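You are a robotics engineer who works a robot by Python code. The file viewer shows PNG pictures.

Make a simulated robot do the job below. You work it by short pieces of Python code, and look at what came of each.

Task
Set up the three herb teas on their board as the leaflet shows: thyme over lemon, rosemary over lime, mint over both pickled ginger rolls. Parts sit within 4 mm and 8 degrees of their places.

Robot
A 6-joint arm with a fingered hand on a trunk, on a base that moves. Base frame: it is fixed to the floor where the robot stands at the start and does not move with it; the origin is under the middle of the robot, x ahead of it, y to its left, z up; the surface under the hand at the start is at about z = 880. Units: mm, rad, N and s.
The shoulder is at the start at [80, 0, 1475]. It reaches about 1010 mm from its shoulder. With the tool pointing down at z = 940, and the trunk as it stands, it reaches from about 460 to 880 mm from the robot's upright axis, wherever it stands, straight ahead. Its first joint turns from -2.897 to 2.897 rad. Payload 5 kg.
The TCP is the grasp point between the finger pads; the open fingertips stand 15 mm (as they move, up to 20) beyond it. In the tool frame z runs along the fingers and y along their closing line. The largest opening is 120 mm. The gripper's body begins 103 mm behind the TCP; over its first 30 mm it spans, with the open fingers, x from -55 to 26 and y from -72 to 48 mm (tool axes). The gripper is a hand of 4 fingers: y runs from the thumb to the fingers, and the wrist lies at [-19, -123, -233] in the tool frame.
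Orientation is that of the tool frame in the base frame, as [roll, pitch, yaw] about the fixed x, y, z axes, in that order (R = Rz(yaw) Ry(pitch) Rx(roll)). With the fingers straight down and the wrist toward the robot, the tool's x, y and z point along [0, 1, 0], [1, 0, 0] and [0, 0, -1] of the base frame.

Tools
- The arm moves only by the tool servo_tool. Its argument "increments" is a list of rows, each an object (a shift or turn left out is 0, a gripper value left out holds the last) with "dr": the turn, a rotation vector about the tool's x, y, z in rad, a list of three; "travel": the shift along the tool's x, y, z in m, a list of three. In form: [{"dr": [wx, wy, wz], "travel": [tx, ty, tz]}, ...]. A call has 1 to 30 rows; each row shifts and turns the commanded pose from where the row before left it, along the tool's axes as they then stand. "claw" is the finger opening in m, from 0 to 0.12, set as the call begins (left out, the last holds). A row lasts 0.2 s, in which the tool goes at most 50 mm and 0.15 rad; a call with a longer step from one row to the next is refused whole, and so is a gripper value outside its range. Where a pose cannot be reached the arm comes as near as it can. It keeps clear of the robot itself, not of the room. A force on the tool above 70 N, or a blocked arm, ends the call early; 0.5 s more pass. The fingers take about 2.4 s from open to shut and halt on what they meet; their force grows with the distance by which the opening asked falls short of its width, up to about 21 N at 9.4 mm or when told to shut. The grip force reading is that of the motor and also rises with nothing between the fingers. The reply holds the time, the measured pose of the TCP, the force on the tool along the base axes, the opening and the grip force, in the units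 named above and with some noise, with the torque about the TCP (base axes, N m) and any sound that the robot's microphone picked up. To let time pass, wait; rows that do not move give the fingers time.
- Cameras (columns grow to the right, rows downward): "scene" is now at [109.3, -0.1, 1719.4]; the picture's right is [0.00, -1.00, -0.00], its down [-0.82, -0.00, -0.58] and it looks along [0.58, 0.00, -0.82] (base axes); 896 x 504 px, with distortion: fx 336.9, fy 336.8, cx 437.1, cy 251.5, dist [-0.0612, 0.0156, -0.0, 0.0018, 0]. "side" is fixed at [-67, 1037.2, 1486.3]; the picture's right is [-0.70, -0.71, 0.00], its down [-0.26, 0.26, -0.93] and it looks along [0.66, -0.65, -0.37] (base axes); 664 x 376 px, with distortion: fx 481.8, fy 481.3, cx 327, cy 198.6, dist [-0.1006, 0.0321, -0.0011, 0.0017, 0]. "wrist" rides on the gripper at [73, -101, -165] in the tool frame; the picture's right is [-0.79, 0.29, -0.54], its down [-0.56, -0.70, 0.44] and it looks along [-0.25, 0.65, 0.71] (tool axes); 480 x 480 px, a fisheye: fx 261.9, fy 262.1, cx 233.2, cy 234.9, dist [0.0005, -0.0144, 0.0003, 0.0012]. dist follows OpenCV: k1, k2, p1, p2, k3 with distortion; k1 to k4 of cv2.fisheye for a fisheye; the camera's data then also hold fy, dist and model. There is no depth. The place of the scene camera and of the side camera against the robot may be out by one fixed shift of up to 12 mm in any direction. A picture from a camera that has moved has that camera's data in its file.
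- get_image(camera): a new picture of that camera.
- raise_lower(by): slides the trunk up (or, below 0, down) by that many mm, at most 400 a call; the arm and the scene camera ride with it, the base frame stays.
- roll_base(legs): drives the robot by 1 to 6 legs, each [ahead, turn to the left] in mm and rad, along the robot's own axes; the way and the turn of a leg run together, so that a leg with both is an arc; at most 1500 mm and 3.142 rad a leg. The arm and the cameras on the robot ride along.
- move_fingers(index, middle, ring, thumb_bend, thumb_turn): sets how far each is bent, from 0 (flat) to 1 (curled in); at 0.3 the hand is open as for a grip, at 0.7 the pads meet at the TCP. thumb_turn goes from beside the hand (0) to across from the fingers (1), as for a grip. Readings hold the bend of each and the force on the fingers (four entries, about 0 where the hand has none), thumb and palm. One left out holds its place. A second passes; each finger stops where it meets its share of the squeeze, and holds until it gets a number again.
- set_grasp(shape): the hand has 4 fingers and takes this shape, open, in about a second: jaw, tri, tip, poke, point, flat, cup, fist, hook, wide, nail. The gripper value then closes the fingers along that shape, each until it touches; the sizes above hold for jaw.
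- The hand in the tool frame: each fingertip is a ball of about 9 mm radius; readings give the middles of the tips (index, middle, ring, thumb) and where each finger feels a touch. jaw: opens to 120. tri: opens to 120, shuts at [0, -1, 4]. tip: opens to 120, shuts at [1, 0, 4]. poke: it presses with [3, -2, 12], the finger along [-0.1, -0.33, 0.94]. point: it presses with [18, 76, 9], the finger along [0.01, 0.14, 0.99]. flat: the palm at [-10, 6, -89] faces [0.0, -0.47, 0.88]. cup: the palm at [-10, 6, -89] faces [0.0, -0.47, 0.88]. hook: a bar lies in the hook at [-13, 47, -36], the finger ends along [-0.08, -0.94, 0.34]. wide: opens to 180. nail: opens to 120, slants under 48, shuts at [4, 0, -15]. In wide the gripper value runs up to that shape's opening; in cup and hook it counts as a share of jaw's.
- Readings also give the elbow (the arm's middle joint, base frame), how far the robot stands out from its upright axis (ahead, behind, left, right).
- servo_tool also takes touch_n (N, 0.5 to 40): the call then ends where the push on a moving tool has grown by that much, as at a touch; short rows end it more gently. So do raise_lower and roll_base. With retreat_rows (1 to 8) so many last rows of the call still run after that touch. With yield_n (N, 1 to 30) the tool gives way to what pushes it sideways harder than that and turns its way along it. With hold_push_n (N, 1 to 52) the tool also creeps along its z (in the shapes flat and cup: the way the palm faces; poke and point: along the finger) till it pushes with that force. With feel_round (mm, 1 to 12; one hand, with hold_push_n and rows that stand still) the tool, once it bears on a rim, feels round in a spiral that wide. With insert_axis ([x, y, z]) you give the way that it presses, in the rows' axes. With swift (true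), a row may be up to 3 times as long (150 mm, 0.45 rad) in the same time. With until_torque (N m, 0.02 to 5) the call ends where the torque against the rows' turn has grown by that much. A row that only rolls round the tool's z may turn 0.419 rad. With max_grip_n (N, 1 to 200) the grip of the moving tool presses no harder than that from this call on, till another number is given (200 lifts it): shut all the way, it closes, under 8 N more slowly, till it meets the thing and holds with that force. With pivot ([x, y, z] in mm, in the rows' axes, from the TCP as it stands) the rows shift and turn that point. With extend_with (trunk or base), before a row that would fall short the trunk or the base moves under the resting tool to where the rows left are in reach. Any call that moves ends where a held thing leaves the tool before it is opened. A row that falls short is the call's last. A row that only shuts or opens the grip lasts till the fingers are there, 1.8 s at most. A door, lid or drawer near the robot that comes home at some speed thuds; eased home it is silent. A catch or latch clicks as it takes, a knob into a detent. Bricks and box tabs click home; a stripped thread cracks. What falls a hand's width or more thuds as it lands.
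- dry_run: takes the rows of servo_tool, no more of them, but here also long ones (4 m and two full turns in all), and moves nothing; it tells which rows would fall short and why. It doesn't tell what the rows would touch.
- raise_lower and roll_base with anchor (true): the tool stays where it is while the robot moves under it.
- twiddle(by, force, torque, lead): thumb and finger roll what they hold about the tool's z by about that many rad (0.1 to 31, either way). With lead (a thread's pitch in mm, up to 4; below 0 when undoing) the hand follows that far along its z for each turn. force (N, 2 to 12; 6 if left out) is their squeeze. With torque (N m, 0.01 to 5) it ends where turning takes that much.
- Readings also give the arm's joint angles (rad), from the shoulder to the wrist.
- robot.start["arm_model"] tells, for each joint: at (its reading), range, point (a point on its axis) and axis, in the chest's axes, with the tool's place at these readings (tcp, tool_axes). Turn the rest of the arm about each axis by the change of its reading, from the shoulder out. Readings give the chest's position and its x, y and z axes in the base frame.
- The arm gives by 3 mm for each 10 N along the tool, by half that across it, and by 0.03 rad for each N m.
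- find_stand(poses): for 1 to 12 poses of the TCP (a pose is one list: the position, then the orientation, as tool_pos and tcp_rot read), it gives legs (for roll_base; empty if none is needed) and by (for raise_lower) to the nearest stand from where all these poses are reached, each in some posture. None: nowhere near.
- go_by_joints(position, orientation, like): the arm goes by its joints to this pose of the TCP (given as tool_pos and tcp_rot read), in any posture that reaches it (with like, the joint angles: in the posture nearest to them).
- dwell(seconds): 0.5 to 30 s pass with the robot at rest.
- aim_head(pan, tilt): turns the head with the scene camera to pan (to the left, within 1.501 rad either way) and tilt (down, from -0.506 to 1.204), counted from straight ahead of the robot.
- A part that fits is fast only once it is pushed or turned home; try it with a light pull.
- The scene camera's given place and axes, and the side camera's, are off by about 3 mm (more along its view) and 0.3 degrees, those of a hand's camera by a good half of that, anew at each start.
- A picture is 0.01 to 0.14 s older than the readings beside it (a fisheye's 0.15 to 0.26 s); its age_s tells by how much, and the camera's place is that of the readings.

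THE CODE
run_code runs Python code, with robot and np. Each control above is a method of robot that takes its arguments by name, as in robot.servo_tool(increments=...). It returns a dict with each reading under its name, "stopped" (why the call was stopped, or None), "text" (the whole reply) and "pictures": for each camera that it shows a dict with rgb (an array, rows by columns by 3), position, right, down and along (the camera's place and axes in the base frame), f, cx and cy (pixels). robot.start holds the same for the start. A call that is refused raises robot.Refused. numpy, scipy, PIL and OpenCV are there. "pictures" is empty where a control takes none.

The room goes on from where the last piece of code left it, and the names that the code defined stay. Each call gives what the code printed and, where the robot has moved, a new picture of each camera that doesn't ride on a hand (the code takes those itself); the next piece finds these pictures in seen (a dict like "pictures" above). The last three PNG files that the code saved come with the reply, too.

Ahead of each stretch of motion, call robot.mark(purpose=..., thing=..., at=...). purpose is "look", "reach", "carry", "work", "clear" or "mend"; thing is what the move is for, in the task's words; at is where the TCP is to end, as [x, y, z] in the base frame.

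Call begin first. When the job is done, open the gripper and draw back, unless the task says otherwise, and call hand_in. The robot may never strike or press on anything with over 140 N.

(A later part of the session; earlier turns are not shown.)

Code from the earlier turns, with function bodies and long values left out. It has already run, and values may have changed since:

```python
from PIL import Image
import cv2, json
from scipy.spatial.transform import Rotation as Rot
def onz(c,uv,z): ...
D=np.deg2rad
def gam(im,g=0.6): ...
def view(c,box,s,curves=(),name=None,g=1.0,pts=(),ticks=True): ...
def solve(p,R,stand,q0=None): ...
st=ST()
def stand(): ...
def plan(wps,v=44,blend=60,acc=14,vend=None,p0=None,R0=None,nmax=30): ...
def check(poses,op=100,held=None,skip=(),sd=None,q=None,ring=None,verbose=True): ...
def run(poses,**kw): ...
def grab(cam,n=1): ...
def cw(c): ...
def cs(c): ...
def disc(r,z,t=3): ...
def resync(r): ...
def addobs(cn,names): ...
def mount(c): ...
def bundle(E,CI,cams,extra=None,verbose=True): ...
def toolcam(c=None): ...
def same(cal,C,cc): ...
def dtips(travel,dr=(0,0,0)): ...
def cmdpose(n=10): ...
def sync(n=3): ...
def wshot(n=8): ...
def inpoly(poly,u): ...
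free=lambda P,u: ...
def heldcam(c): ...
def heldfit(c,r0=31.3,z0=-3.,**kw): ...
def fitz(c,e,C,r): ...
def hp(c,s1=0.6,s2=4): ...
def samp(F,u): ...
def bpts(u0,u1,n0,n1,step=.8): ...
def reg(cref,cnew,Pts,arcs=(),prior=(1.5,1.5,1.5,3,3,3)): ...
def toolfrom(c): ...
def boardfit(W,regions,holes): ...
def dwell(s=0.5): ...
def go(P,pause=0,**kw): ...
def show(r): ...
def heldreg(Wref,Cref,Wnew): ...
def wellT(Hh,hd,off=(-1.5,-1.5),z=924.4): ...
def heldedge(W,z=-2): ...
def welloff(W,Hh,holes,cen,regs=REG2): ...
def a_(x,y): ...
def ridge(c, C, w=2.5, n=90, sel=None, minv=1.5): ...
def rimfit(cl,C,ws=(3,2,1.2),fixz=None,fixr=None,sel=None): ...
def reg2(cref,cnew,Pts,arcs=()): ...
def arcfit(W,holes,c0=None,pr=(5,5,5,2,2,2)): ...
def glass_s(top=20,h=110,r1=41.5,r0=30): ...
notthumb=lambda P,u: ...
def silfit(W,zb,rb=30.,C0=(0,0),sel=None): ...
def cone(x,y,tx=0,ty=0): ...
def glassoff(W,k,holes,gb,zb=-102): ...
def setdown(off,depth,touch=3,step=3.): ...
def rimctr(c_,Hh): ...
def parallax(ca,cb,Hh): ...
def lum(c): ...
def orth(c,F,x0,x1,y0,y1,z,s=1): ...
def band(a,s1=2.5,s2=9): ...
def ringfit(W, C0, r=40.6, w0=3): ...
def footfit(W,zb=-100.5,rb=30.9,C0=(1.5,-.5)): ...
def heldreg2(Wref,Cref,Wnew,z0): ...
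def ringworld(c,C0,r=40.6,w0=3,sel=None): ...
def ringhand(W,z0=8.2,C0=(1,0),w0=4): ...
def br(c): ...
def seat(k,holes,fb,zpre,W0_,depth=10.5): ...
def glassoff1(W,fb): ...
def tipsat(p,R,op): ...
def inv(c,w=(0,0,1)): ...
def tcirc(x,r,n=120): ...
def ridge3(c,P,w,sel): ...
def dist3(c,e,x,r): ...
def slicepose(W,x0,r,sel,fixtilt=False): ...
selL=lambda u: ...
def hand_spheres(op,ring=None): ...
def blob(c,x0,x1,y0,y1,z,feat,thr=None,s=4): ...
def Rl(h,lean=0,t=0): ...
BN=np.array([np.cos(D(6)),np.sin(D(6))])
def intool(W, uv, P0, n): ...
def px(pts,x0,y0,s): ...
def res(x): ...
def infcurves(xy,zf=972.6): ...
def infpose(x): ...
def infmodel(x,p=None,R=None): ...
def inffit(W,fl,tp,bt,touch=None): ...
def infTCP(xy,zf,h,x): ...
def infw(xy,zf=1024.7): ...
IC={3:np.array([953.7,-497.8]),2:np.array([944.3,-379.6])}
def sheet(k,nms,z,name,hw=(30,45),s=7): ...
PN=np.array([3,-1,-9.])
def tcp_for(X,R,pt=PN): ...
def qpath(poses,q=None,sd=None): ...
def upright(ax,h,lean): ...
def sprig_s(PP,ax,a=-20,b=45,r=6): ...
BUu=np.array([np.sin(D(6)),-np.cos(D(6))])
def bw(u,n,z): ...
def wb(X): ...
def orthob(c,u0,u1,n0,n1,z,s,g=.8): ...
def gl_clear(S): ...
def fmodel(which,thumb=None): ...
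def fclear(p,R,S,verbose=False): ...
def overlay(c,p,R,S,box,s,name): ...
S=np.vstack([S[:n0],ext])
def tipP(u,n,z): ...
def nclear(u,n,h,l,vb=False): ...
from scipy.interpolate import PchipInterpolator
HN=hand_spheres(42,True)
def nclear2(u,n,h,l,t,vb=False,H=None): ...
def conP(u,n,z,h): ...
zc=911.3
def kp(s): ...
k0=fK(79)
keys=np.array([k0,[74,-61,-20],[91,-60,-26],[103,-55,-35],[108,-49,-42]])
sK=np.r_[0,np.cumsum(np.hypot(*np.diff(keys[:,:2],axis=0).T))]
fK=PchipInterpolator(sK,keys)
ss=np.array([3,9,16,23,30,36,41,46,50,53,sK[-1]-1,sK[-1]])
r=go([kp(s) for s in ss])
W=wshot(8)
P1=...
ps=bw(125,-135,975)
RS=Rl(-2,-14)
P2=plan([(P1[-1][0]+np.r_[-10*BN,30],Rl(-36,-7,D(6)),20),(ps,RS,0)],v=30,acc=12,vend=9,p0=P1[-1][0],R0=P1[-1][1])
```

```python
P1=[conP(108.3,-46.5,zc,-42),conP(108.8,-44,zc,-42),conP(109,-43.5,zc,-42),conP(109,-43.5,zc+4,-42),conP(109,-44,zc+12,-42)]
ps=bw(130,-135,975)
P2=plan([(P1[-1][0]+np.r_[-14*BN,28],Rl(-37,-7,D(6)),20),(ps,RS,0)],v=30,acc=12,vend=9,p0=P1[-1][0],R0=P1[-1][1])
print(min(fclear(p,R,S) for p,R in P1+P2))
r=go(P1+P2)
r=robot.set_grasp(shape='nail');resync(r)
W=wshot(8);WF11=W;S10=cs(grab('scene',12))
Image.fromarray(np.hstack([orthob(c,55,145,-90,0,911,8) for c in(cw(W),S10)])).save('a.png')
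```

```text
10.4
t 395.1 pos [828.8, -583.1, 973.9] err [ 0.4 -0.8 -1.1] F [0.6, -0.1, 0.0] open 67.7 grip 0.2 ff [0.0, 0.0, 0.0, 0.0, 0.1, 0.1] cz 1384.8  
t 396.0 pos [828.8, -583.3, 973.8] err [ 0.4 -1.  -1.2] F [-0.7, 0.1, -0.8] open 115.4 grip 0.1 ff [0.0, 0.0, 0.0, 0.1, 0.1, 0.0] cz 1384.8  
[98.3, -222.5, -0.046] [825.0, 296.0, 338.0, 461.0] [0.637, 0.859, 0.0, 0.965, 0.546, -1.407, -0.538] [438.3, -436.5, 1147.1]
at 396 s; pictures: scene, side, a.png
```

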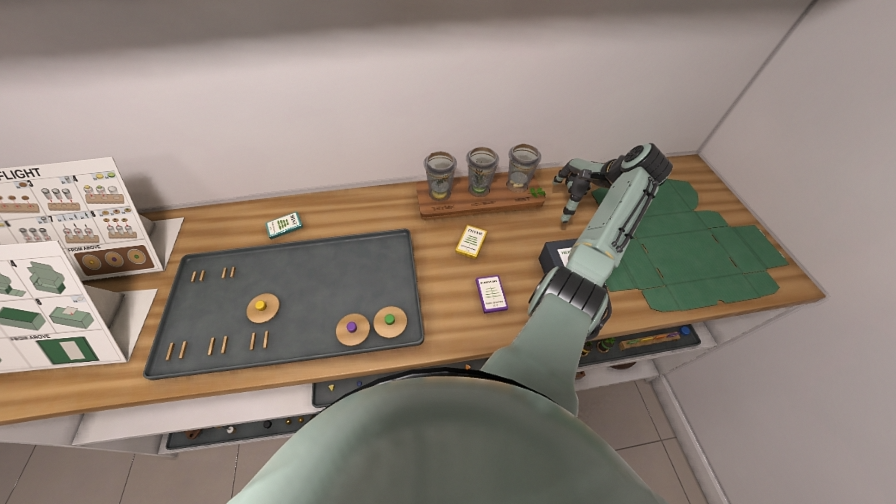

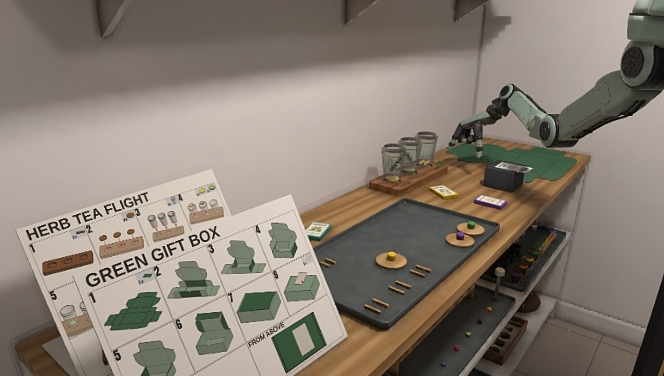

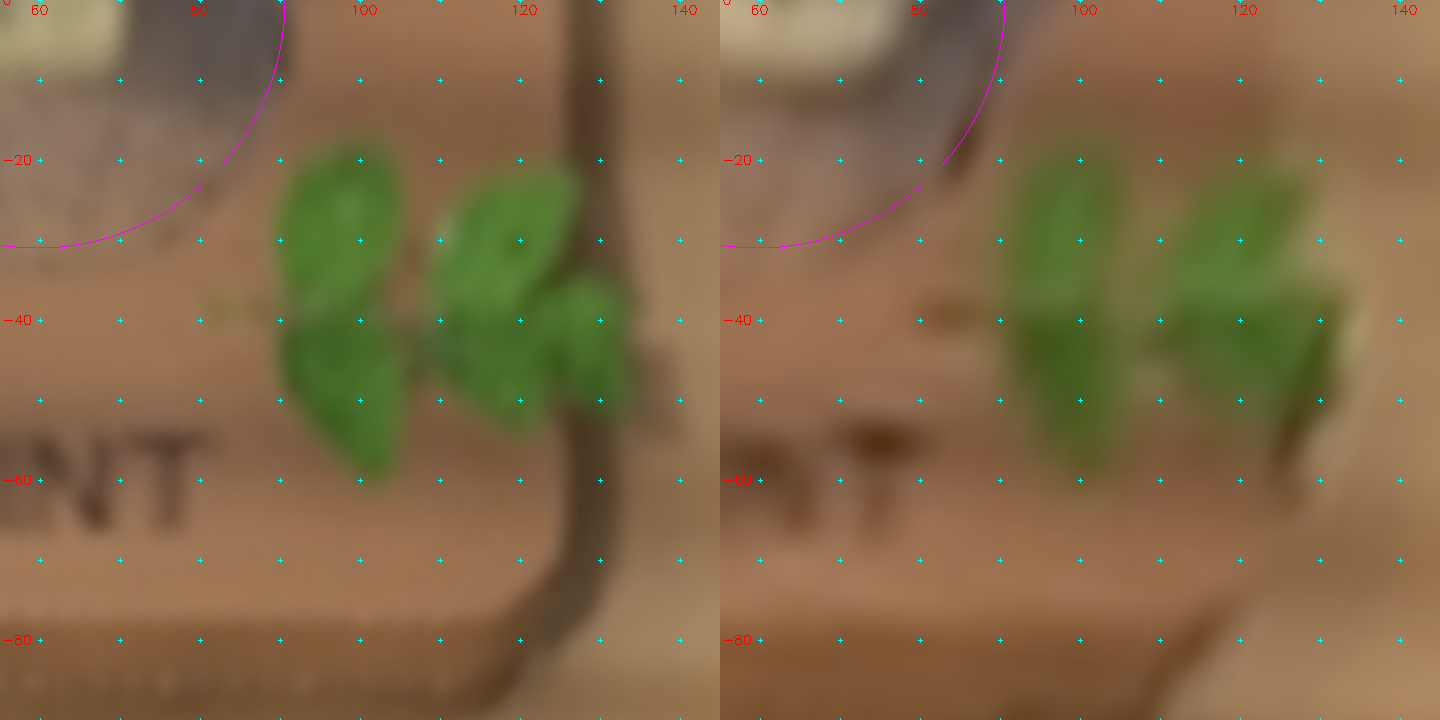

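```python
import inspect
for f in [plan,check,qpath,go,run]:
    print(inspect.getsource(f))
W=wshot(8)
Image.fromarray(cv2.resize(gam(W['rgb'],.8),None,fx=2,fy=2,interpolation=cv2.INTER_CUBIC)).save('a.png')
S=grab('scene',6)
Image.fromarray(cv2.resize(S['rgb'],None,fx=1.5,fy=1.5,interpolation=cv2.INTER_CUBIC)).save('b.png')
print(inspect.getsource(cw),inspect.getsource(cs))
Image.fromarray(orthob(cw(W),20,170,-110,40,911,6)).save('c.png')
```

```text
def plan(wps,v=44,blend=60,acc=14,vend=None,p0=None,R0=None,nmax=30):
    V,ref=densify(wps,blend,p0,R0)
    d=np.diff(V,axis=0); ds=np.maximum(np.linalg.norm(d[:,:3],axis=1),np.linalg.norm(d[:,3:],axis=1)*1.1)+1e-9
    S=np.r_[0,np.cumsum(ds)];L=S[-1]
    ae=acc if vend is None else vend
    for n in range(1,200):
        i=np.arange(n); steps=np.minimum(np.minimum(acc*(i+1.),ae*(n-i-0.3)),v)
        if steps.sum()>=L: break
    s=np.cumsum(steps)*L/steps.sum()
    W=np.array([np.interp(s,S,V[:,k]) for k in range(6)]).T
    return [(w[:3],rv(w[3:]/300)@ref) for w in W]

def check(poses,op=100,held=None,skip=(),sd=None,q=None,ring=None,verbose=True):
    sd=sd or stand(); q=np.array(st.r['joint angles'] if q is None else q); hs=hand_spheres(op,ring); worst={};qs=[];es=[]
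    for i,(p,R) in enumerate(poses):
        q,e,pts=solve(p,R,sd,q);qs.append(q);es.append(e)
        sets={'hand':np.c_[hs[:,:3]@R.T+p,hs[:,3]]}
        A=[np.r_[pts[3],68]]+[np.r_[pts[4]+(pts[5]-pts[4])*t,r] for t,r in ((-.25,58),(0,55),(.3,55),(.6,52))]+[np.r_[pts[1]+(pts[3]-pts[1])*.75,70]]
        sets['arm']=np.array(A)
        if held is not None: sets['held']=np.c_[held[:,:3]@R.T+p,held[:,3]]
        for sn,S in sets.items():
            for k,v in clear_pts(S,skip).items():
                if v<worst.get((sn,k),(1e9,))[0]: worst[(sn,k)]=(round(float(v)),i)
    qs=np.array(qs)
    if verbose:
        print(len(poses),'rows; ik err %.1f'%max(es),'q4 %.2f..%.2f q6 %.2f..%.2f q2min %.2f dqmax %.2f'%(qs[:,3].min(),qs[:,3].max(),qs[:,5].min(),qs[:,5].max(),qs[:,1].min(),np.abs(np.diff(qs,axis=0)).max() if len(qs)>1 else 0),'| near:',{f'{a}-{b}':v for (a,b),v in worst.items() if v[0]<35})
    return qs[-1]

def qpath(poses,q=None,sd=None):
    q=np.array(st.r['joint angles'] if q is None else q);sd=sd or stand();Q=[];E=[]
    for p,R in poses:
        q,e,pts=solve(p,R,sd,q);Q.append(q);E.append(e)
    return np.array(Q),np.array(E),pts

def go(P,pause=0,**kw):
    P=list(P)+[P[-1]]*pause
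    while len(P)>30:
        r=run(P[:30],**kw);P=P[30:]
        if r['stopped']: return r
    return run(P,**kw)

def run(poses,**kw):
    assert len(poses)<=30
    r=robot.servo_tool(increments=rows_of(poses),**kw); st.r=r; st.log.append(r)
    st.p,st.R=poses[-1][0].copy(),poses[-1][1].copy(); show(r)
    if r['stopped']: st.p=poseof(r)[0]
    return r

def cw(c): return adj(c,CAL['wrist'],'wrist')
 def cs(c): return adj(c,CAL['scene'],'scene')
at 396 s; pictures: a.png, b.png, c.png
```

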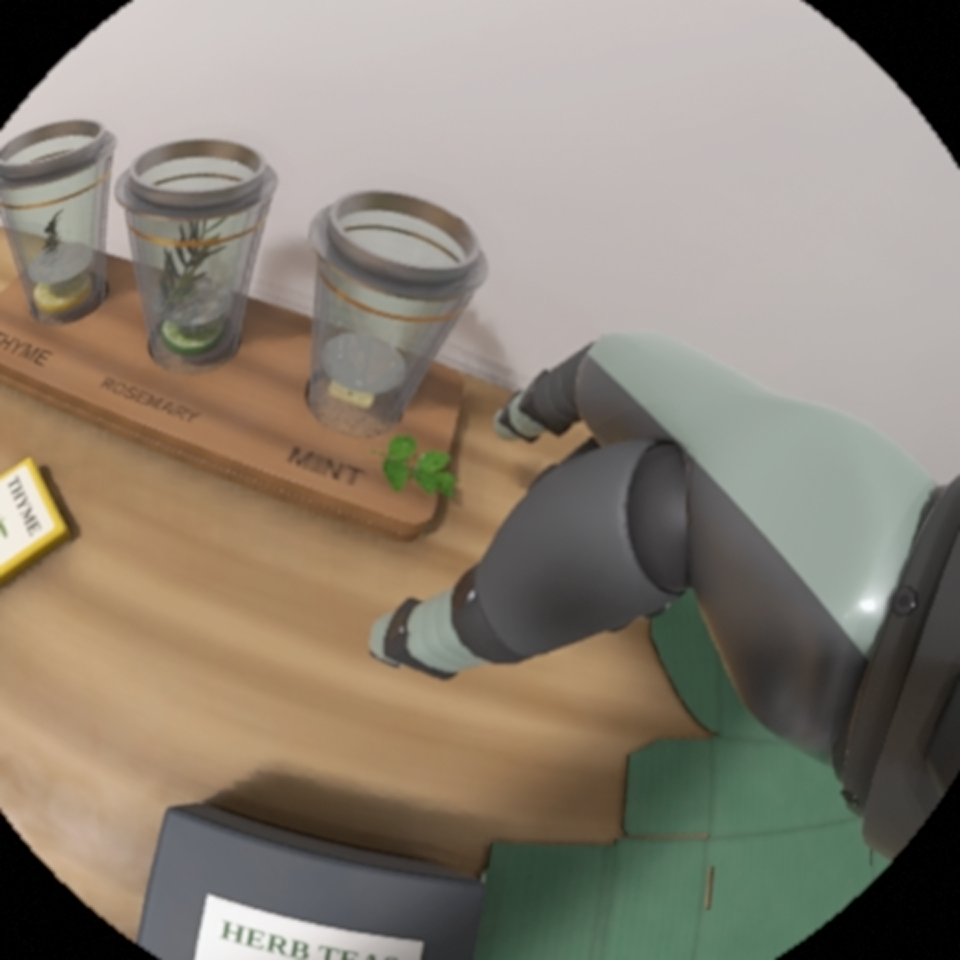

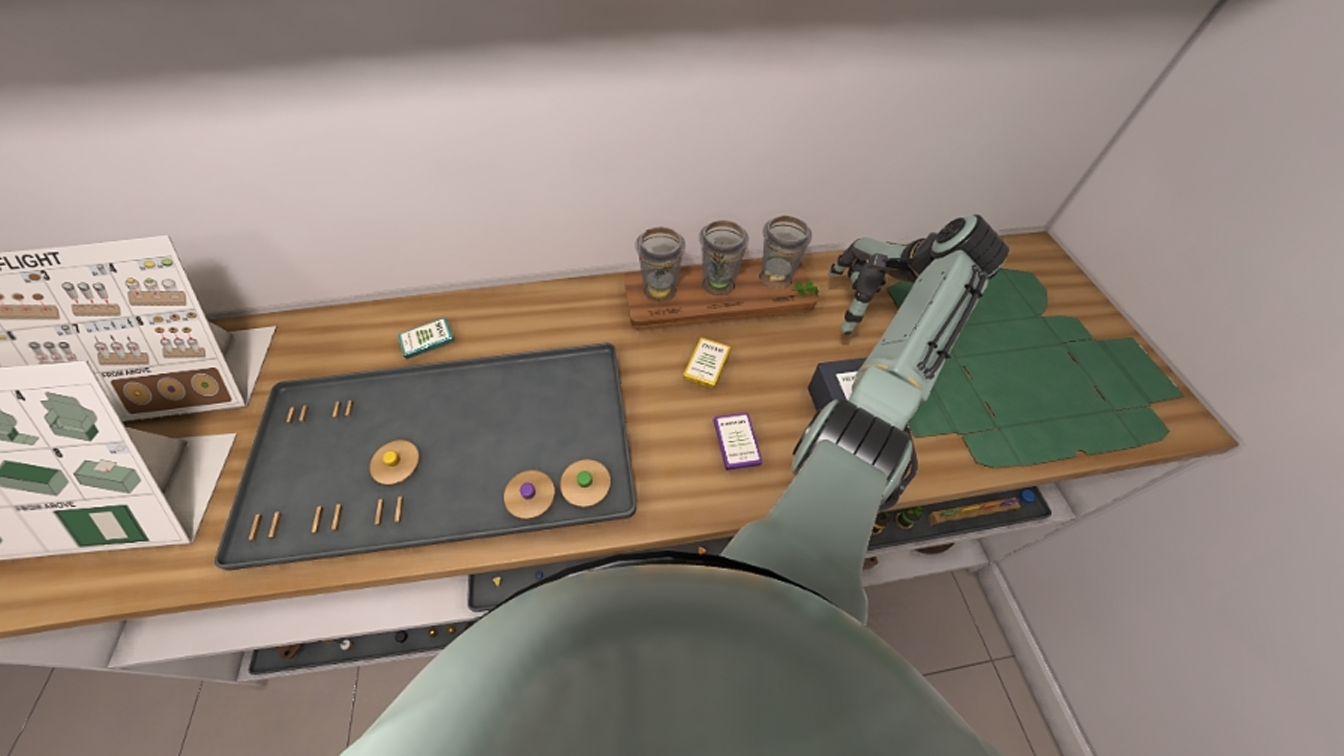

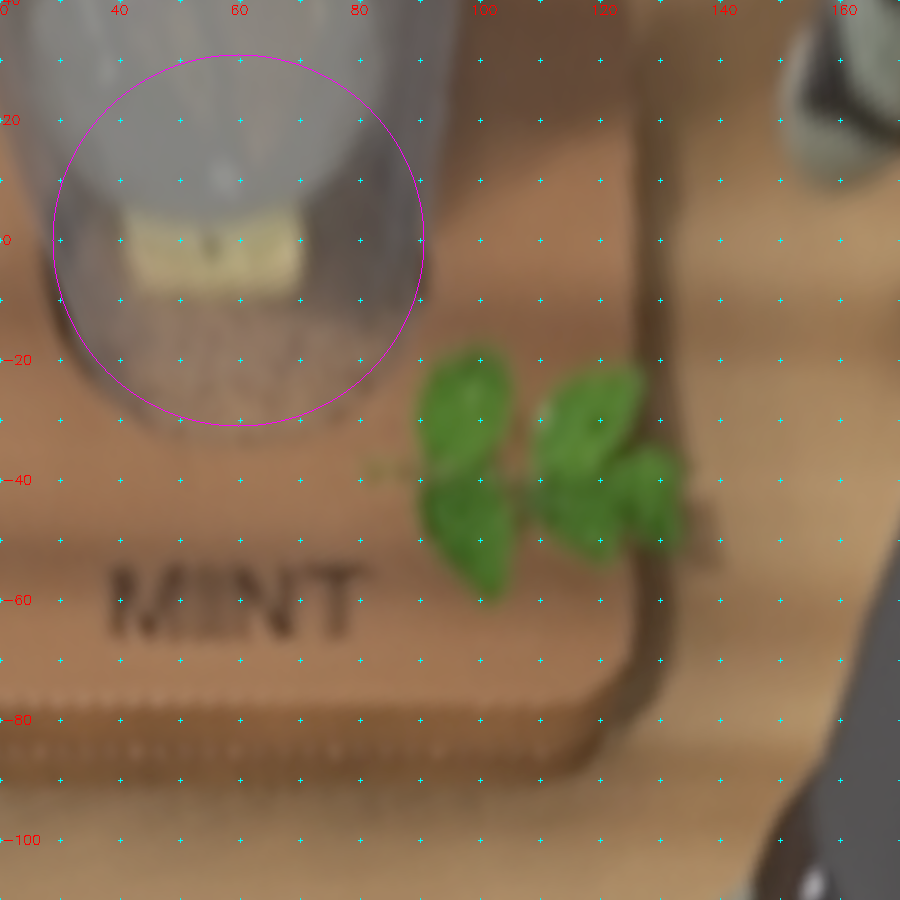

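```python
for i,r in enumerate(st.log):
    if r.get('shape') in('nail',) and r['time_s']>285:
        ft=np.array(r['fingertips'])
        print(i,r['time_s'],np.round(r['tool_pos']).astype(int),np.round(np.degrees(r['tcp_rot'])).astype(int),'op',r['opening'],'gf',r['gripper_force'],'ff',r['finger forces'],'I',ft[0],'T',ft[3],(r['stopped'] or '')[:50], r.get('touches'))
print(st.log[-1].keys())
```

```text
122 288.0 [569 348 943] [180 -18  77] op 112.3 gf 0.0 ff [0.1, 0.1, 0.1, 0.0, 0.0, 0.1] I [ 1.4 67.3  4. ] T [ -0.2 -69.    2.5]  None
123 293.3 [571 359 882] [-180  -18   75] op 24.5 gf 0.2 ff [0.0, 0.0, 0.0, 0.1, 0.0, 0.0] I [  4.1  20.8 -15.3] T [  3.4 -21.9 -17. ]  None
124 294.3 [571 359 881] [-180  -18   75] op 24.1 gf 0.0 ff [1.8, 0.0, 0.1, 0.0, 1.9, 0.0] I [  4.1  20.8 -15.3] T [  3.4 -21.9 -17. ]  None
125 296.2 [571 359 880] [-180  -18   75] op 3.6 gf 5.2 ff [5.3, 0.0, 0.0, 0.0, 8.2, 0.0] I [  5.3   7.7 -15. ] T [  3.4 -14.7 -16.9]  None
126 297.7 [570 360 905] [-180  -18   75] op 1.9 gf 2.6 ff [2.7, 0.0, 0.0, 0.0, 3.5, 0.0] I [  5.3   8.  -14.3] T [  3.3 -14.1 -17.6]  None
127 303.8 [ 936 -266 1050] [-158   71  141] op 0.9 gf 3.4 ff [3.7, 0.0, 0.1, 0.0, 5.8, 0.0] I [  4.6   6.7 -13.9] T [  3.3 -14.1 -17.6]  None
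128 305.6 [ 936 -266 1050] [-158   71  141] op 24.0 gf 0.1 ff [0.1, 0.0, 0.1, 0.1, 0.1, 0.1] I [  3.8  21.9 -14.2] T [  2.7 -21.7 -16.1]  None
129 306.1 [ 936 -266 1050] [-158   71  141] op 23.8 gf 0.1 ff [0.0, 0.1, 0.0, 0.0, 0.0, 0.1] I [  3.8  21.9 -14.2] T [  2.7 -21.7 -16.1]  None
130 310.6 [582 264 901] [180 -14  92] op 41.6 gf 0.0 ff [0.0, 0.1, 0.0, 0.1, 0.1, 0.1] I [  2.7  29.5 -14.8] T [  2.9 -31.4 -16.3]  None
131 311.9 [583 264 882] [180 -14  92] op 41.6 gf 0.0 ff [0.0, 0.0, 0.1, 0.0, 0.0, 0.0] I [  2.7  29.5 -14.8] T [  2.9 -31.4 -16.3]  None
132 312.8 [585 265 879] [180 -14  92] op 42.4 gf 0.0 ff [2.0, 0.1, 0.1, 0.0, 1.1, 0.0] I [  2.7  29.5 -14.8] T [  2.9 -31.4 -16.3]  None
133 314.7 [585 265 879] [180 -14  92] op 19.2 gf 5.0 ff [7.5, 0.1, 0.1, 0.1, 5.9, 0.0] I [  5.7  18.  -15.5] T [  3.7 -20.4 -16.6]  None
134 316.2 [584 266 905] [180 -14  92] op 18.5 gf 3.1 ff [2.8, 0.0, 0.0, 0.1, 2.9, 0.0] I [  3.7  16.7 -13.8] T [  3.2 -21.  -16.5]  None
135 322.3 [ 951 -390 1052] [159  74 100] op 17.3 gf 3.3 ff [7.8, 0.0, 0.1, 0.0, 4.4, 0.0] I [  3.9  16.1 -13.5] T [  3.6 -20.8 -17.9]  None
136 322.8 [ 951 -390 1052] [159  74 100] op 17.3 gf 2.5 ff [7.7, 0.0, 0.1, 0.0, 4.5, 0.0] I [  3.9  16.1 -13.5] T [  3.6 -20.8 -17.9]  None
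137 324.6 [ 951 -390 1052] [159  74 100] op 44.4 gf 0.1 ff [0.1, 0.0, 0.0, 0.0, 0.1, 0.0] I [  3.3  30.2 -14.8] T [  3.2 -32.4 -17.3]  None
138 325.1 [ 951 -390 1052] [159  74 100] op 44.4 gf 0.1 ff [0.0, 0.0, 0.1, 0.0, 0.0, 0.0] I [  3.3  30.2 -14.8] T [  3.2 -32.4 -17.3]  None
139 329.2 [618 -14 908] [180  24  98] op 48.1 gf 0.2 ff [0.0, 0.1, 0.0, 0.0, 0.0, 0.1] I [  3.2  32.9 -15.4] T [  3.2 -34.2 -17.3]  None
140 330.5 [620 -16 886] [180  24  98] op 48.1 gf 0.0 ff [0.1, 0.1, 0.0, 0.0, 0.0, 0.1] I [  3.2  32.9 -15.4] T [  3.2 -34.2 -17.3]  None
141 331.4 [621 -17 883] [180  24  98] op 48.1 gf 0.0 ff [3.3, 0.1, 0.0, 0.0, 0.1, 0.0] I [  3.2  32.9 -15.4] T [  3.2 -34.2 -17.3]  None
142 333.5 [620 -18 884] [180  24  98] op 23.2 gf 4.7 ff [5.4, 0.1, 0.0, 0.0, 4.4, 0.1] I [  3.8  19.8 -15.7] T [  3.4 -21.7 -16.9]  None
143 335.0 [620 -19 908] [180  24  98] op 17.8 gf 3.0 ff [4.7, 0.0, 0.0, 0.0, 2.7, 0.0] I [  3.7  17.2 -14. ] T [  2.6 -19.3 -17.5]  None
144 335.5 [620 -19 908] [180  24  98] op 17.1 gf 3.5 ff [4.2, 0.1, 0.0, 0.1, 2.0, 0.0] I [  3.7  17.2 -14. ] T [  2.8 -20.7 -15.7]  None
145 337.0 [620 -19 908] [180  24  98] op 17.1 gf 3.0 ff [3.9, 0.0, 0.1, 0.1, 2.0, 0.0] I [  3.7  17.2 -14. ] T [  2.8 -20.7 -15.7]  None
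146 341.5 [ 924 -461 1095] [-174  -58   42] op 1.4 gf 0.1 ff [0.1, 0.0, 0.0, 0.0, 0.0, 0.1] I [  4.3   9.  -13.6] T [  3.1 -12.3 -16.6] stopped in row 21: the held thing left the tool; t None
147 344.7 [ 746 -426  974] [-168    0   84] op 0.0 gf 5.4 ff [0.1, 0.0, 0.1, 0.0, 0.1, 0.0] I [  6.    5.1 -14.8] T [  3.2  -9.  -16.8]  None
165 373.7 [ 798 -423  986] [-180  -12   30] op 108.8 gf 0.2 ff [0.1, 0.1, 0.0, 0.0, 0.1, 0.0] I [-0.3 73.4  1.8] T [  1.4 -63.    3.9]  None
174 396.0 [ 829 -583  974] [180 -14  88] op 115.4 gf 0.1 ff [0.0, 0.0, 0.0, 0.1, 0.1, 0.0] I [ 0.2 69.3  2.4] T [  1.3 -63.5   3.6]  None
dict_keys(['stopped', 'text', 'time_s', 'tool_pos', 'tcp_rot', 'contact_force', 'torque', 'opening', 'gripper_force', 'shape', 'bend', 'finger forces', 'fingertips', 'joint angles', 'elbow', 'trunk travel left (down, up)', 'robot x, y, heading', 'stands out', 'chest position', 'chest axes', 'head pan, tilt', 'pictures'])
at 396 s; pictures: none, as the robot has not moved
```

```python
print(PN,BUu,BN,np.degrees(np.arctan2(BN[1],BN[0])))
print(HN)
sd=stand()
for u,n,h,l,t in [(110,-39,0,-14,0),(110,-39,-3,-14,0),(110,-39,-6,-14,0),(110,-39,-3,-12,0),(110,-39,-3,-10,0),(110,-39,-3,-12,2),(110,-39,-3,-12,-2),(108,-39,-3,-12,0),(112,-39,-3,-10,0),(110,-39,-8,-10,0),(110,-39,-3,-8,0)]:
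    R=Rl(h,l,D(t));p=tcp_for(bw(u,n,909),R);q,e,pts=solve(p,R,sd,np.array(st.r['joint angles']))
    print((u,n,h,l,t),p.round(0),'ik',round(e,1),q.round(2),nclear2(u,n,h,l,t,True),fclear(p,R,hand_spheres(44,True),True), 'y-axis z',R[2,1].round(3))
```

```text
[ 3. -1. -9.] [ 0.1 -1. ] [1.  0.1] 6.000000000000001
[[   8.    35.   -93.    12. ]
 [   7.    43.   -80.1   11.7]
 [   6.    51.2  -66.9   11.3]
 [   5.    59.2  -54.    11. ]
 [   4.3   55.7  -45.4   10.7]
 [   3.7   52.   -36.6   10.3]
 [   3.    48.5  -28.    10. ]
 [   2.7   42.6  -23.1    9.8]
 [   2.3   36.4  -17.9    9.7]
 [   2.    30.5  -13.     9.5]
 [   0.   -30.  -115.    17. ]
 [   0.   -34.3  -98.8   16.3]
 [   0.   -38.8  -82.2   15.7]
 [   0.   -43.1  -66.    15. ]
 [   0.3  -45.9  -53.5   14. ]
 [   0.7  -48.7  -40.5   13. ]
 [   1.   -51.5  -28.    12. ]
 [   1.3  -44.6  -23.4   11.7]
 [   1.7  -37.4  -18.6   11.3]
 [   2.   -30.5  -14.    11. ]
 [ -12.    35.   -90.    11. ]
 [ -12.    34.   -65.    11. ]
 [ -12.    30.   -42.    11. ]
 [ -12.     8.   -42.    11. ]
 [ -12.    -8.   -60.    11. ]
 [ -34.    35.   -90.    11. ]
 [ -34.    34.   -65.    11. ]
 [ -34.    30.   -42.    11. ]
 [ -34.     8.   -42.    11. ]
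 [ -34.    -8.   -60.    11. ]
 [  10.    30.  -100.    18. ]
 [  10.     0.  -118.    18. ]
 [  10.   -30.  -133.    18. ]
 [  10.   -58.  -146.    18. ]
 [ -15.    30.  -100.    18. ]
 [ -15.     0.  -118.    18. ]
 [ -15.   -30.  -133.    18. ]
 [ -15.   -58.  -146.    18. ]
 [ -42.    30.  -100.    18. ]
 [ -42.     0.  -118.    18. ]
 [ -42.   -30.  -133.    18. ]
 [ -42.   -58.  -146.    18. ]
 [ -19.   -80.  -175.    42. ]
 [ -19.  -123.  -233.    50. ]
 [  78.  -112.  -178.    28. ]]
(110, -39, 0, -14, 0) [ 923. -553.  900.] ik 34.8 [ 0.5  1.1  0.   0.4  0.6 -1.  -0.7] {'G1': 218.2, 'G2': 126.1, 'G3': 12.1, 'wall': 54.0} {'G1': 218.2, 'G2': 126.1, 'G3': 12.1, 'board': -5.2, 'top': 22.6, 'card': 175.3, 'wall': 53.5} y-axis z 0.0
(110, -39, -3, -14, 0) [ 923. -553.  900.] ik 29.0 [ 0.5  1.1  0.   0.4  0.5 -1.  -0.6] {'G1': 212.4, 'G2': 127.6, 'G3': 13.8, 'wall': 54.9} {'G1': 212.4, 'G2': 127.6, 'G3': 13.8, 'board': -5.2, 'top': 22.6, 'card': 172.7, 'wall': 54.4} y-axis z 0.0
(110, -39, -6, -14, 0) [ 923. -553.  900.] ik 23.4 [ 0.5  1.1  0.   0.4  0.5 -1.  -0.6] {'G1': 206.6, 'G2': 123.9, 'G3': 15.4, 'wall': 55.9} {'G1': 206.6, 'G2': 123.9, 'G3': 15.4, 'board': -5.2, 'top': 22.6, 'card': 170.3, 'wall': 55.4} y-axis z 0.0
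(110, -39, -3, -12, 0) [ 923. -554.  900.] ik 25.2 [ 0.5  1.1  0.   0.4  0.5 -1.  -0.6] {'G1': 206.5, 'G2': 124.1, 'G3': 10.6, 'wall': 54.6} {'G1': 206.5, 'G2': 124.1, 'G3': 10.6, 'board': -5.1, 'top': 22.7, 'card': 172.2, 'wall': 54.2} y-axis z 0.0
(110, -39, -3, -10, 0) [ 923. -554.  900.] ik 21.3 [ 0.5  1.1  0.   0.4  0.5 -0.9 -0.6] {'G1': 200.5, 'G2': 119.3, 'G3': 7.4, 'wall': 54.4} {'G1': 200.5, 'G2': 119.3, 'G3': 7.4, 'board': -5.0, 'top': 22.8, 'card': 171.7, 'wall': 53.9} y-axis z 0.0
(110, -39, -3, -12, 2) [ 922. -554.  900.] ik 30.3 [ 0.5  1.1  0.   0.4  0.5 -1.  -0.6] {'G1': 206.1, 'G2': 122.6, 'G3': 10.6, 'wall': 53.1} {'G1': 206.1, 'G2': 122.6, 'G3': 10.6, 'board': -5.7, 'top': 22.1, 'card': 173.2, 'wall': 52.6} y-axis z -0.034
(110, -39, -3, -12, -2) [ 923. -554.  900.] ik 20.2 [ 0.5  1.1  0.   0.4  0.6 -0.9 -0.6] {'G1': 206.9, 'G2': 124.2, 'G3': 10.7, 'wall': 56.3} {'G1': 206.9, 'G2': 124.2, 'G3': 10.7, 'board': -6.2, 'top': 21.6, 'card': 171.3, 'wall': 55.8} y-axis z 0.034
(108, -39, -3, -12, 0) [ 922. -552.  900.] ik 24.1 [ 0.5  1.1  0.   0.4  0.5 -1.  -0.6] {'G1': 204.8, 'G2': 122.5, 'G3': 8.6, 'wall': 54.6} {'G1': 204.8, 'G2': 122.5, 'G3': 8.6, 'board': -5.1, 'top': 22.7, 'card': 170.4, 'wall': 54.2} y-axis z 0.0
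(112, -39, -3, -10, 0) [ 923. -556.  900.] ik 22.4 [ 0.5  1.1  0.   0.4  0.5 -0.9 -0.6] {'G1': 202.1, 'G2': 120.4, 'G3': 9.4, 'wall': 54.4} {'G1': 202.1, 'G2': 120.4, 'G3': 9.4, 'board': -5.0, 'top': 22.8, 'card': 173.6, 'wall': 53.9} y-axis z 0.0
(110, -39, -8, -10, 0) [ 923. -554.  900.] ik 12.8 [ 0.5  1.1  0.   0.4  0.5 -0.9 -0.5] {'G1': 190.4, 'G2': 110.5, 'G3': 10.0, 'wall': 56.0} {'G1': 190.4, 'G2': 110.5, 'G3': 10.0, 'board': -5.0, 'top': 22.8, 'card': 167.7, 'wall': 55.5} y-axis z 0.0
(110, -39, -3, -8, 0) [ 923. -554.  900.] ik 17.6 [ 0.5  1.1  0.   0.4  0.5 -0.9 -0.6] {'G1': 194.5, 'G2': 114.6, 'G3': 4.2, 'wall': 54.2} {'G1': 194.5, 'G2': 114.6, 'G3': 4.2, 'board': -5.0, 'top': 22.8, 'card': 171.2, 'wall': 53.7} y-axis z 0.0
at 396 s; pictures: none, as the robot has not moved
```

```python
sd=stand();print(sd)
h0,l0=-3,-12
Rp=Rl(h0,l0,D(1.5));pp=tcp_for(bw(110,-39,910.5),Rp)
axw=np.r_[-BUu,0];ax=Rp.T@axw;print('ax',ax.round(3))
for dz in(-40,-50,-60,-80,-100,-130):
    s=(sd[0],sd[1],sd[2],sd[3]+dz)
    q,e,pts=solve(pp,Rp,s,np.array(st.r['joint angles']))
    out=[f'dz {dz} pinch e {e:.1f} q {q.round(2)}']
    Rm=Rl(-3,-12);q2,e2,_=solve(tcp_for(bw(125,-45,1050),Rm),Rm,s,q);out.append(f'up e {e2:.1f} q4 {q2[3]:.2f}')
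    for hh in(10,30):
        Rr=upright(ax,hh,72);pr=tcp_for(np.r_[IC[3],1050],Rr);q3,e3,_=solve(pr,Rr,s,q2);out.append(f'rel{hh} e {e3:.1f} q {q3.round(2)}')
    print(' | '.join(out))
for hh in(0,10,20,30,40):
    Rr=upright(ax,hh,72);pr=tcp_for(np.r_[IC[3],1050],Rr);print(hh,fclear(pr,Rr,hand_spheres(20,True),True),fclear(pr,Rr,hand_spheres(44,True),True))
```

```text
(98.3, -222.5, -0.046, 1384.8)
ax [ 1.  -0.2  0.2]
dz -40 pinch e 16.8 q [ 0.5  1.1  0.   0.4  0.5 -1.  -0.6] | up e 0.0 q4 0.56 | rel10 e 0.0 q [ 0.1  0.7  0.   1.2 -1.1 -0.7 -0.3] | rel30 e 0.0 q [ 0.2  0.5  0.   1.4 -0.2 -0.5 -1.1]
dz -50 pinch e 14.2 q [ 0.5  1.1  0.   0.4  0.5 -1.1 -0.6] | up e 0.0 q4 0.58 | rel10 e 0.0 q [ 0.1  0.7  0.   1.2 -1.  -0.7 -0.4] | rel30 e 0.0 q [ 0.2  0.6  0.   1.4 -0.2 -0.5 -1.1]
dz -60 pinch e 11.7 q [ 0.5  1.1  0.   0.4  0.5 -1.1 -0.6] | up e 0.0 q4 0.59 | rel10 e 0.0 q [ 0.1  0.7  0.   1.2 -1.  -0.7 -0.4] | rel30 e 0.0 q [ 0.2  0.6  0.   1.4 -0.2 -0.5 -1.1]
dz -80 pinch e 5.9 q [ 0.5  1.4  0.   0.   0.6 -0.9 -0.7] | up e 945.5 q4 0.33 | rel10 e 0.0 q [ 0.1  0.7  0.   1.3 -1.  -0.7 -0.5] | rel30 e 0.0 q [ 0.2  0.6  0.   1.5 -0.2 -0.6 -1.1]
dz -100 pinch e 0.9 q [ 0.5  1.3  0.   0.2  0.5 -1.  -0.6] | up e 929.4 q4 0.03 | rel10 e 734.8 q [ 0.6  2.2  0.   0.   1.3 -1.9 -3. ] | rel30 e 677.5 q [ 0.6  2.2  0.   0.   1.3 -1.8 -3. ]
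dz -130 pinch e 0.0 q [ 0.5  1.2  0.   0.4  0.5 -1.2 -0.5] | up e 0.0 q4 0.62 | rel10 e 0.0 q [ 0.1  0.7  0.   1.4 -0.9 -0.8 -0.6] | rel30 e 0.0 q [ 0.2  0.6  0.   1.5 -0.2 -0.7 -1.2]
0 {'G1': 29.3, 'G2': 12.8, 'G3': 4.0, 'board': 99.0, 'top': 88.2, 'card': 75.3, 'wall': 18.5} {'G1': 29.3, 'G2': 12.8, 'G3': 2.3, 'board': 99.0, 'top': 88.2, 'card': 75.3, 'wall': 12.6}
10 {'G1': 63.2, 'G2': 13.4, 'G3': 4.0, 'board': 99.0, 'top': 88.2, 'card': 71.2, 'wall': 26.1} {'G1': 63.2, 'G2': 13.4, 'G3': 2.3, 'board': 99.0, 'top': 88.2, 'card': 71.2, 'wall': 20.2}
20 {'G1': 79.8, 'G2': 14.2, 'G3': 4.0, 'board': 99.0, 'top': 88.2, 'card': 71.2, 'wall': 35.3} {'G1': 79.8, 'G2': 14.2, 'G3': 2.3, 'board': 99.0, 'top': 88.2, 'card': 71.2, 'wall': 29.5}
30 {'G1': 87.1, 'G2': 15.0, 'G3': 4.0, 'board': 99.0, 'top': 88.2, 'card': 71.2, 'wall': 45.7} {'G1': 87.1, 'G2': 15.0, 'G3': 2.3, 'board': 99.0, 'top': 88.2, 'card': 71.2, 'wall': 39.3}
40 {'G1': 92.1, 'G2': 15.1, 'G3': 4.0, 'board': 99.0, 'top': 88.2, 'card': 76.0, 'wall': 56.1} {'G1': 92.1, 'G2': 15.1, 'G3': 2.3, 'board': 99.0, 'top': 88.2, 'card': 76.0, 'wall': 46.4}
at 396 s; pictures: none, as the robot has not moved
```

```python
for h0,l0 in((4,-15),(2,-14),(0,-14)):
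  Rp=Rl(h0,l0,D(1.5));pp=tcp_for(bw(110,-39,910.5),Rp);ax=Rp.T@np.r_[-np.cos(D(4))*BUu+np.sin(D(4))*BN,0];print(h0,l0,'ax',ax.round(3),nclear2(110,-39,h0,l0,1.5,True))
  for dz in(-150,-200,-250,-300,-350):
    s=(sd[0],sd[1],sd[2],sd[3]+dz)
    q,e,pts=solve(pp,Rp,s,np.array(st.r['joint angles']))
    out=[f'dz {dz} pinch e {e:.1f} q2 {q[1]:.2f} q4 {q[3]:.2f} q6 {q[5]:.2f} elbow {pts[3].round(0)}']
    q2,e2,_=solve(tcp_for(bw(125,-45,1050),Rp),Rp,s,np.array(st.r['joint angles']));out.append(f'up e {e2:.1f} q4 {q2[3]:.2f} q6 {q2[5]:.2f}')
    print(' | '.join(out))
print([ (r['time_s'],r['robot x, y, heading'],r['chest position'][2]) for i,r in enumerate(st.log) if i==0 or abs(r['chest position'][2]-st.log[i-1]['chest position'][2])>8 or np.abs(np.array(r['robot x, y, heading'][:2])-st.log[i-1]['robot x, y, heading'][:2]).max()>5])
Sd=grab('side',6);Image.fromarray(cv2.resize(Sd['rgb'],None,fx=2,fy=2,interpolation=cv2.INTER_CUBIC)).save('a.png')
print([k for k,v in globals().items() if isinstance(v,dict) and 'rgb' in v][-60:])
```

```text
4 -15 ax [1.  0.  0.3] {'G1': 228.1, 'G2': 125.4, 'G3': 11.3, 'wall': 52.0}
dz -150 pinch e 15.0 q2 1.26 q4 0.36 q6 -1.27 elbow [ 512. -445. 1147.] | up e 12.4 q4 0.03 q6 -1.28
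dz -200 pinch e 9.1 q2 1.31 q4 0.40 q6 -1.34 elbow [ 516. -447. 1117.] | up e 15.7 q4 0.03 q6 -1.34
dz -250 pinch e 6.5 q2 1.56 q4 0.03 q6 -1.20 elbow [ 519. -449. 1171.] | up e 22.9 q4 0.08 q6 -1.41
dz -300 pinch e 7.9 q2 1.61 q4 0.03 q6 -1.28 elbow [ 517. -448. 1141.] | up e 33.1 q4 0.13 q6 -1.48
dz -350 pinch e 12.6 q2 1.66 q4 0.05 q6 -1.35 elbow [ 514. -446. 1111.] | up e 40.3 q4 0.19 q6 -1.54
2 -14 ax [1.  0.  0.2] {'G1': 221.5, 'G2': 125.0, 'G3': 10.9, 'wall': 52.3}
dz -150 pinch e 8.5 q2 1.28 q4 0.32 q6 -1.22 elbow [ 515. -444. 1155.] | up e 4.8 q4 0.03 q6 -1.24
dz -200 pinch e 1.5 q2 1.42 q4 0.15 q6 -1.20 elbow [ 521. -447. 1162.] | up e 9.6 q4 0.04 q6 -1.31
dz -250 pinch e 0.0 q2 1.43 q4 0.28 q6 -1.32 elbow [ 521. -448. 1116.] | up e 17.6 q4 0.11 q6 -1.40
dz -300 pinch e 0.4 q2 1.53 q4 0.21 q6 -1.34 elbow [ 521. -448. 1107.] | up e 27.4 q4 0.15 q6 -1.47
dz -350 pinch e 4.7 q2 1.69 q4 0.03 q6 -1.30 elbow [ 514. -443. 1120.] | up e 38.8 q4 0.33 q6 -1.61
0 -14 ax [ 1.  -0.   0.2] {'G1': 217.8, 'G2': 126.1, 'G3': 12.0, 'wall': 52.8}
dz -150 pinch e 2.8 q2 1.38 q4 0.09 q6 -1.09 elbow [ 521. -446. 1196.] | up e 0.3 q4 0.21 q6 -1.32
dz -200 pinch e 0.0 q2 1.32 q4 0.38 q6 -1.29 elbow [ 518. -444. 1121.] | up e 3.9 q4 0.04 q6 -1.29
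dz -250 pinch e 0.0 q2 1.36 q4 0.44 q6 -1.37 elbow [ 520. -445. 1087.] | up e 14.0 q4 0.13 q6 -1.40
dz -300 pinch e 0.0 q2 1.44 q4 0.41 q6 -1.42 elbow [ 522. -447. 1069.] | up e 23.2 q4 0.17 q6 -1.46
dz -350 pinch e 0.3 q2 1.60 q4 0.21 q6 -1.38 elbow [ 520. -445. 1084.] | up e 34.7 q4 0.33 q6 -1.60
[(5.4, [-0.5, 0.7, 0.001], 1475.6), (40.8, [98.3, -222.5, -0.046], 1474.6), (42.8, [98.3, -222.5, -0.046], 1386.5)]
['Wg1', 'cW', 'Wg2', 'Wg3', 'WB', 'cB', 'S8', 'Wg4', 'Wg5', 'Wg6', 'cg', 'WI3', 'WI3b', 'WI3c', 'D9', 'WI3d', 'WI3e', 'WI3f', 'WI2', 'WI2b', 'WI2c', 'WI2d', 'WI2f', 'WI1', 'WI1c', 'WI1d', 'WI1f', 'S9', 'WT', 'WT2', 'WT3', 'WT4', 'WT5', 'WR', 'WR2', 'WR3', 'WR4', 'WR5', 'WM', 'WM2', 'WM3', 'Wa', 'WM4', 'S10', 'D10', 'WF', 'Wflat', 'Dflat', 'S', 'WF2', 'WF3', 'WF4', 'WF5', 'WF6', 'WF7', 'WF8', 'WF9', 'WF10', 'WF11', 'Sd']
at 396 s; pictures: a.png
```

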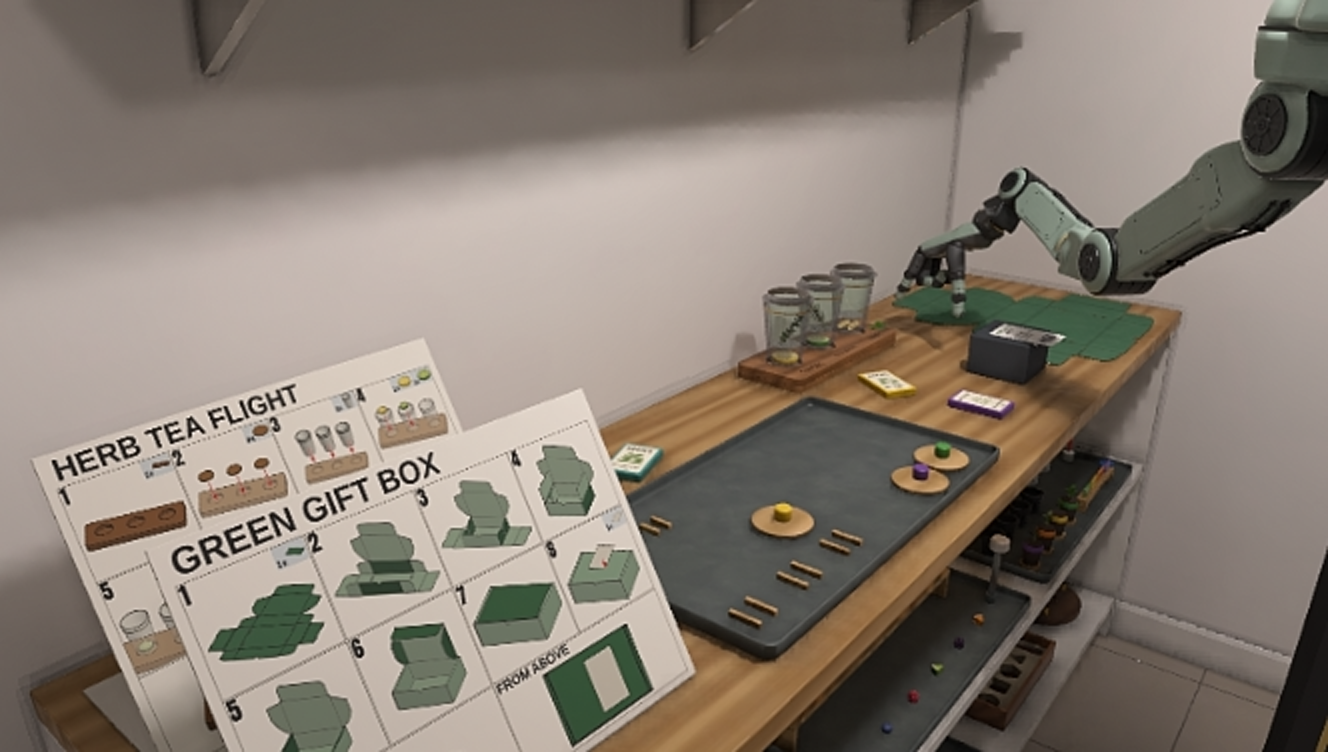

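```python
print({k:robot.start[k] for k in robot.start if k not in('pictures','text','arm_model')})
print(robot.start['text'][:3000])
print(sorted(set(tuple(r['stands out'][1:]) for r in st.log))[:40])
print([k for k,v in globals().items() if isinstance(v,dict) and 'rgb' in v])
S=grab('scene',6)
for uv in [(300,379),(600,327),(700,318),(790,302)]:
    X=onz(cs(S),np.array([uv],float),880);print(uv,X.round(0),wb(X).round(0))
view(S,(250,230,896,504),2,name='a.png');
print(robot.find_stand(poses=[list(pp)+list(Rot.from_matrix(Rp).as_euler('xyz'))]))
```

```text
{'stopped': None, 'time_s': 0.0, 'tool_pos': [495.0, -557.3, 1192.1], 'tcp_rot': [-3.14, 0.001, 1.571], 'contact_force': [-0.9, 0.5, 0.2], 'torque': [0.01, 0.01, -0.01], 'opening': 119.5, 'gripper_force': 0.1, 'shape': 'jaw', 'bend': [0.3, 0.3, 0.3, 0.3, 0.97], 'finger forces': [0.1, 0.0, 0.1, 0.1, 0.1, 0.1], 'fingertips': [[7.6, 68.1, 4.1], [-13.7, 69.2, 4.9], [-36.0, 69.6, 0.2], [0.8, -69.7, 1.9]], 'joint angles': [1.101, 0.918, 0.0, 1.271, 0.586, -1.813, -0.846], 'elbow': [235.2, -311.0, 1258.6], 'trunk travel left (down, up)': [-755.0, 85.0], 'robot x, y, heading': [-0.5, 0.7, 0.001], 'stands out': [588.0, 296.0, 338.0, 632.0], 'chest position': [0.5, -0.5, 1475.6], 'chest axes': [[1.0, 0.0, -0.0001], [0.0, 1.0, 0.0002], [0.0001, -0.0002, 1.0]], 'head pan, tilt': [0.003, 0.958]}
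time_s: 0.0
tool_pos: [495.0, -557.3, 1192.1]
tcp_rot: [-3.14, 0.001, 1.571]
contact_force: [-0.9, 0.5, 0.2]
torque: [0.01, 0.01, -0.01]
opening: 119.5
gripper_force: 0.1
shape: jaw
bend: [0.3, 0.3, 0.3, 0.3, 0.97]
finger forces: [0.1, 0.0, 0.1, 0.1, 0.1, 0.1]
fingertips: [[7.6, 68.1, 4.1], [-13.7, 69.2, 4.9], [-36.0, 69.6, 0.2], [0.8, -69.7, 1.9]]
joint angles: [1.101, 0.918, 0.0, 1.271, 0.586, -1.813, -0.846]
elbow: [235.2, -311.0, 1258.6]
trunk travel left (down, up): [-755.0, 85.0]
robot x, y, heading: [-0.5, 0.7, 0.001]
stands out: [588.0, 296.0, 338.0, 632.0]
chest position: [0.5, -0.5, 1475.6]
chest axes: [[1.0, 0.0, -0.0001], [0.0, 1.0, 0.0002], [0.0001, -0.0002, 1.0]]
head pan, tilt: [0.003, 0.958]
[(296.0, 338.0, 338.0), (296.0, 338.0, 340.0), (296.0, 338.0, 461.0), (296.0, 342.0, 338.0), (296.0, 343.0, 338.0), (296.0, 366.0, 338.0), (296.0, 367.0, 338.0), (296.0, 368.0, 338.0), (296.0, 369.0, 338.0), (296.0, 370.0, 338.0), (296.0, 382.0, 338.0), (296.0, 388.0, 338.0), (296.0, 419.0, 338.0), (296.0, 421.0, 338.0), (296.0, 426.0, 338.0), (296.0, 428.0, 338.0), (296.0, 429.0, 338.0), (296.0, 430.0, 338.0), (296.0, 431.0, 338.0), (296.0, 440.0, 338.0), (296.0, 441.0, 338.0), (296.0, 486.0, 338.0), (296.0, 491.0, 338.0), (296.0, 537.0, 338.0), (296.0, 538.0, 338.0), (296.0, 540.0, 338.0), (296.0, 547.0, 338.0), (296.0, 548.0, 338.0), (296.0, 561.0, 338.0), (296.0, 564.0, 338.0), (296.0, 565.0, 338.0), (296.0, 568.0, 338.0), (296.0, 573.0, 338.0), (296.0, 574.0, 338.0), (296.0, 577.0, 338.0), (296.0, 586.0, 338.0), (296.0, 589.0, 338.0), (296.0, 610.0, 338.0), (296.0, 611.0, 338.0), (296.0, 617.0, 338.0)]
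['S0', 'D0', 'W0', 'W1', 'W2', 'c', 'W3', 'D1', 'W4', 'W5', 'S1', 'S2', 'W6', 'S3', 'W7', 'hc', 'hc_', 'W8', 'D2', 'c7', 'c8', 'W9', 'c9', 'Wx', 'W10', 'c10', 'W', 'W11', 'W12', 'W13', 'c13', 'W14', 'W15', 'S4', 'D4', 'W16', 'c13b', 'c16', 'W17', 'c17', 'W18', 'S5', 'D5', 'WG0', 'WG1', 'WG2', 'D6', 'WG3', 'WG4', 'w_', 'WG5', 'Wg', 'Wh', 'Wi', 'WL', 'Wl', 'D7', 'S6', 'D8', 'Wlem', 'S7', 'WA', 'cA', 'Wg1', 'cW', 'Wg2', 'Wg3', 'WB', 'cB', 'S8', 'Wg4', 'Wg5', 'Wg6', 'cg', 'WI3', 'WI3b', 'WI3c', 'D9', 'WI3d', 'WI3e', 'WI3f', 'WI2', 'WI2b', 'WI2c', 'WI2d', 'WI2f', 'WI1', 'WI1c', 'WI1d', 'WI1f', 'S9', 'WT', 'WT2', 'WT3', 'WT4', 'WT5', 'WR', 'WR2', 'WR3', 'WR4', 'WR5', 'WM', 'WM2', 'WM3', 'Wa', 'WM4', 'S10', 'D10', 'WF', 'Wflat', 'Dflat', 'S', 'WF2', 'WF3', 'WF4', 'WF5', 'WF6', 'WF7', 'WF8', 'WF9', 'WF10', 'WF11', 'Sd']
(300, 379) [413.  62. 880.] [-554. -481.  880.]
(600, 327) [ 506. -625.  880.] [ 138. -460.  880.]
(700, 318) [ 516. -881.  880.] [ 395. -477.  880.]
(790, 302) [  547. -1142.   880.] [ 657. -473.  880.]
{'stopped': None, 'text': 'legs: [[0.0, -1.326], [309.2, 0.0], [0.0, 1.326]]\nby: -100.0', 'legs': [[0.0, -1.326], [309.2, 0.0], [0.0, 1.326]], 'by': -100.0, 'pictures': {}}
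at 396 s; pictures: scene, side, a.png
```

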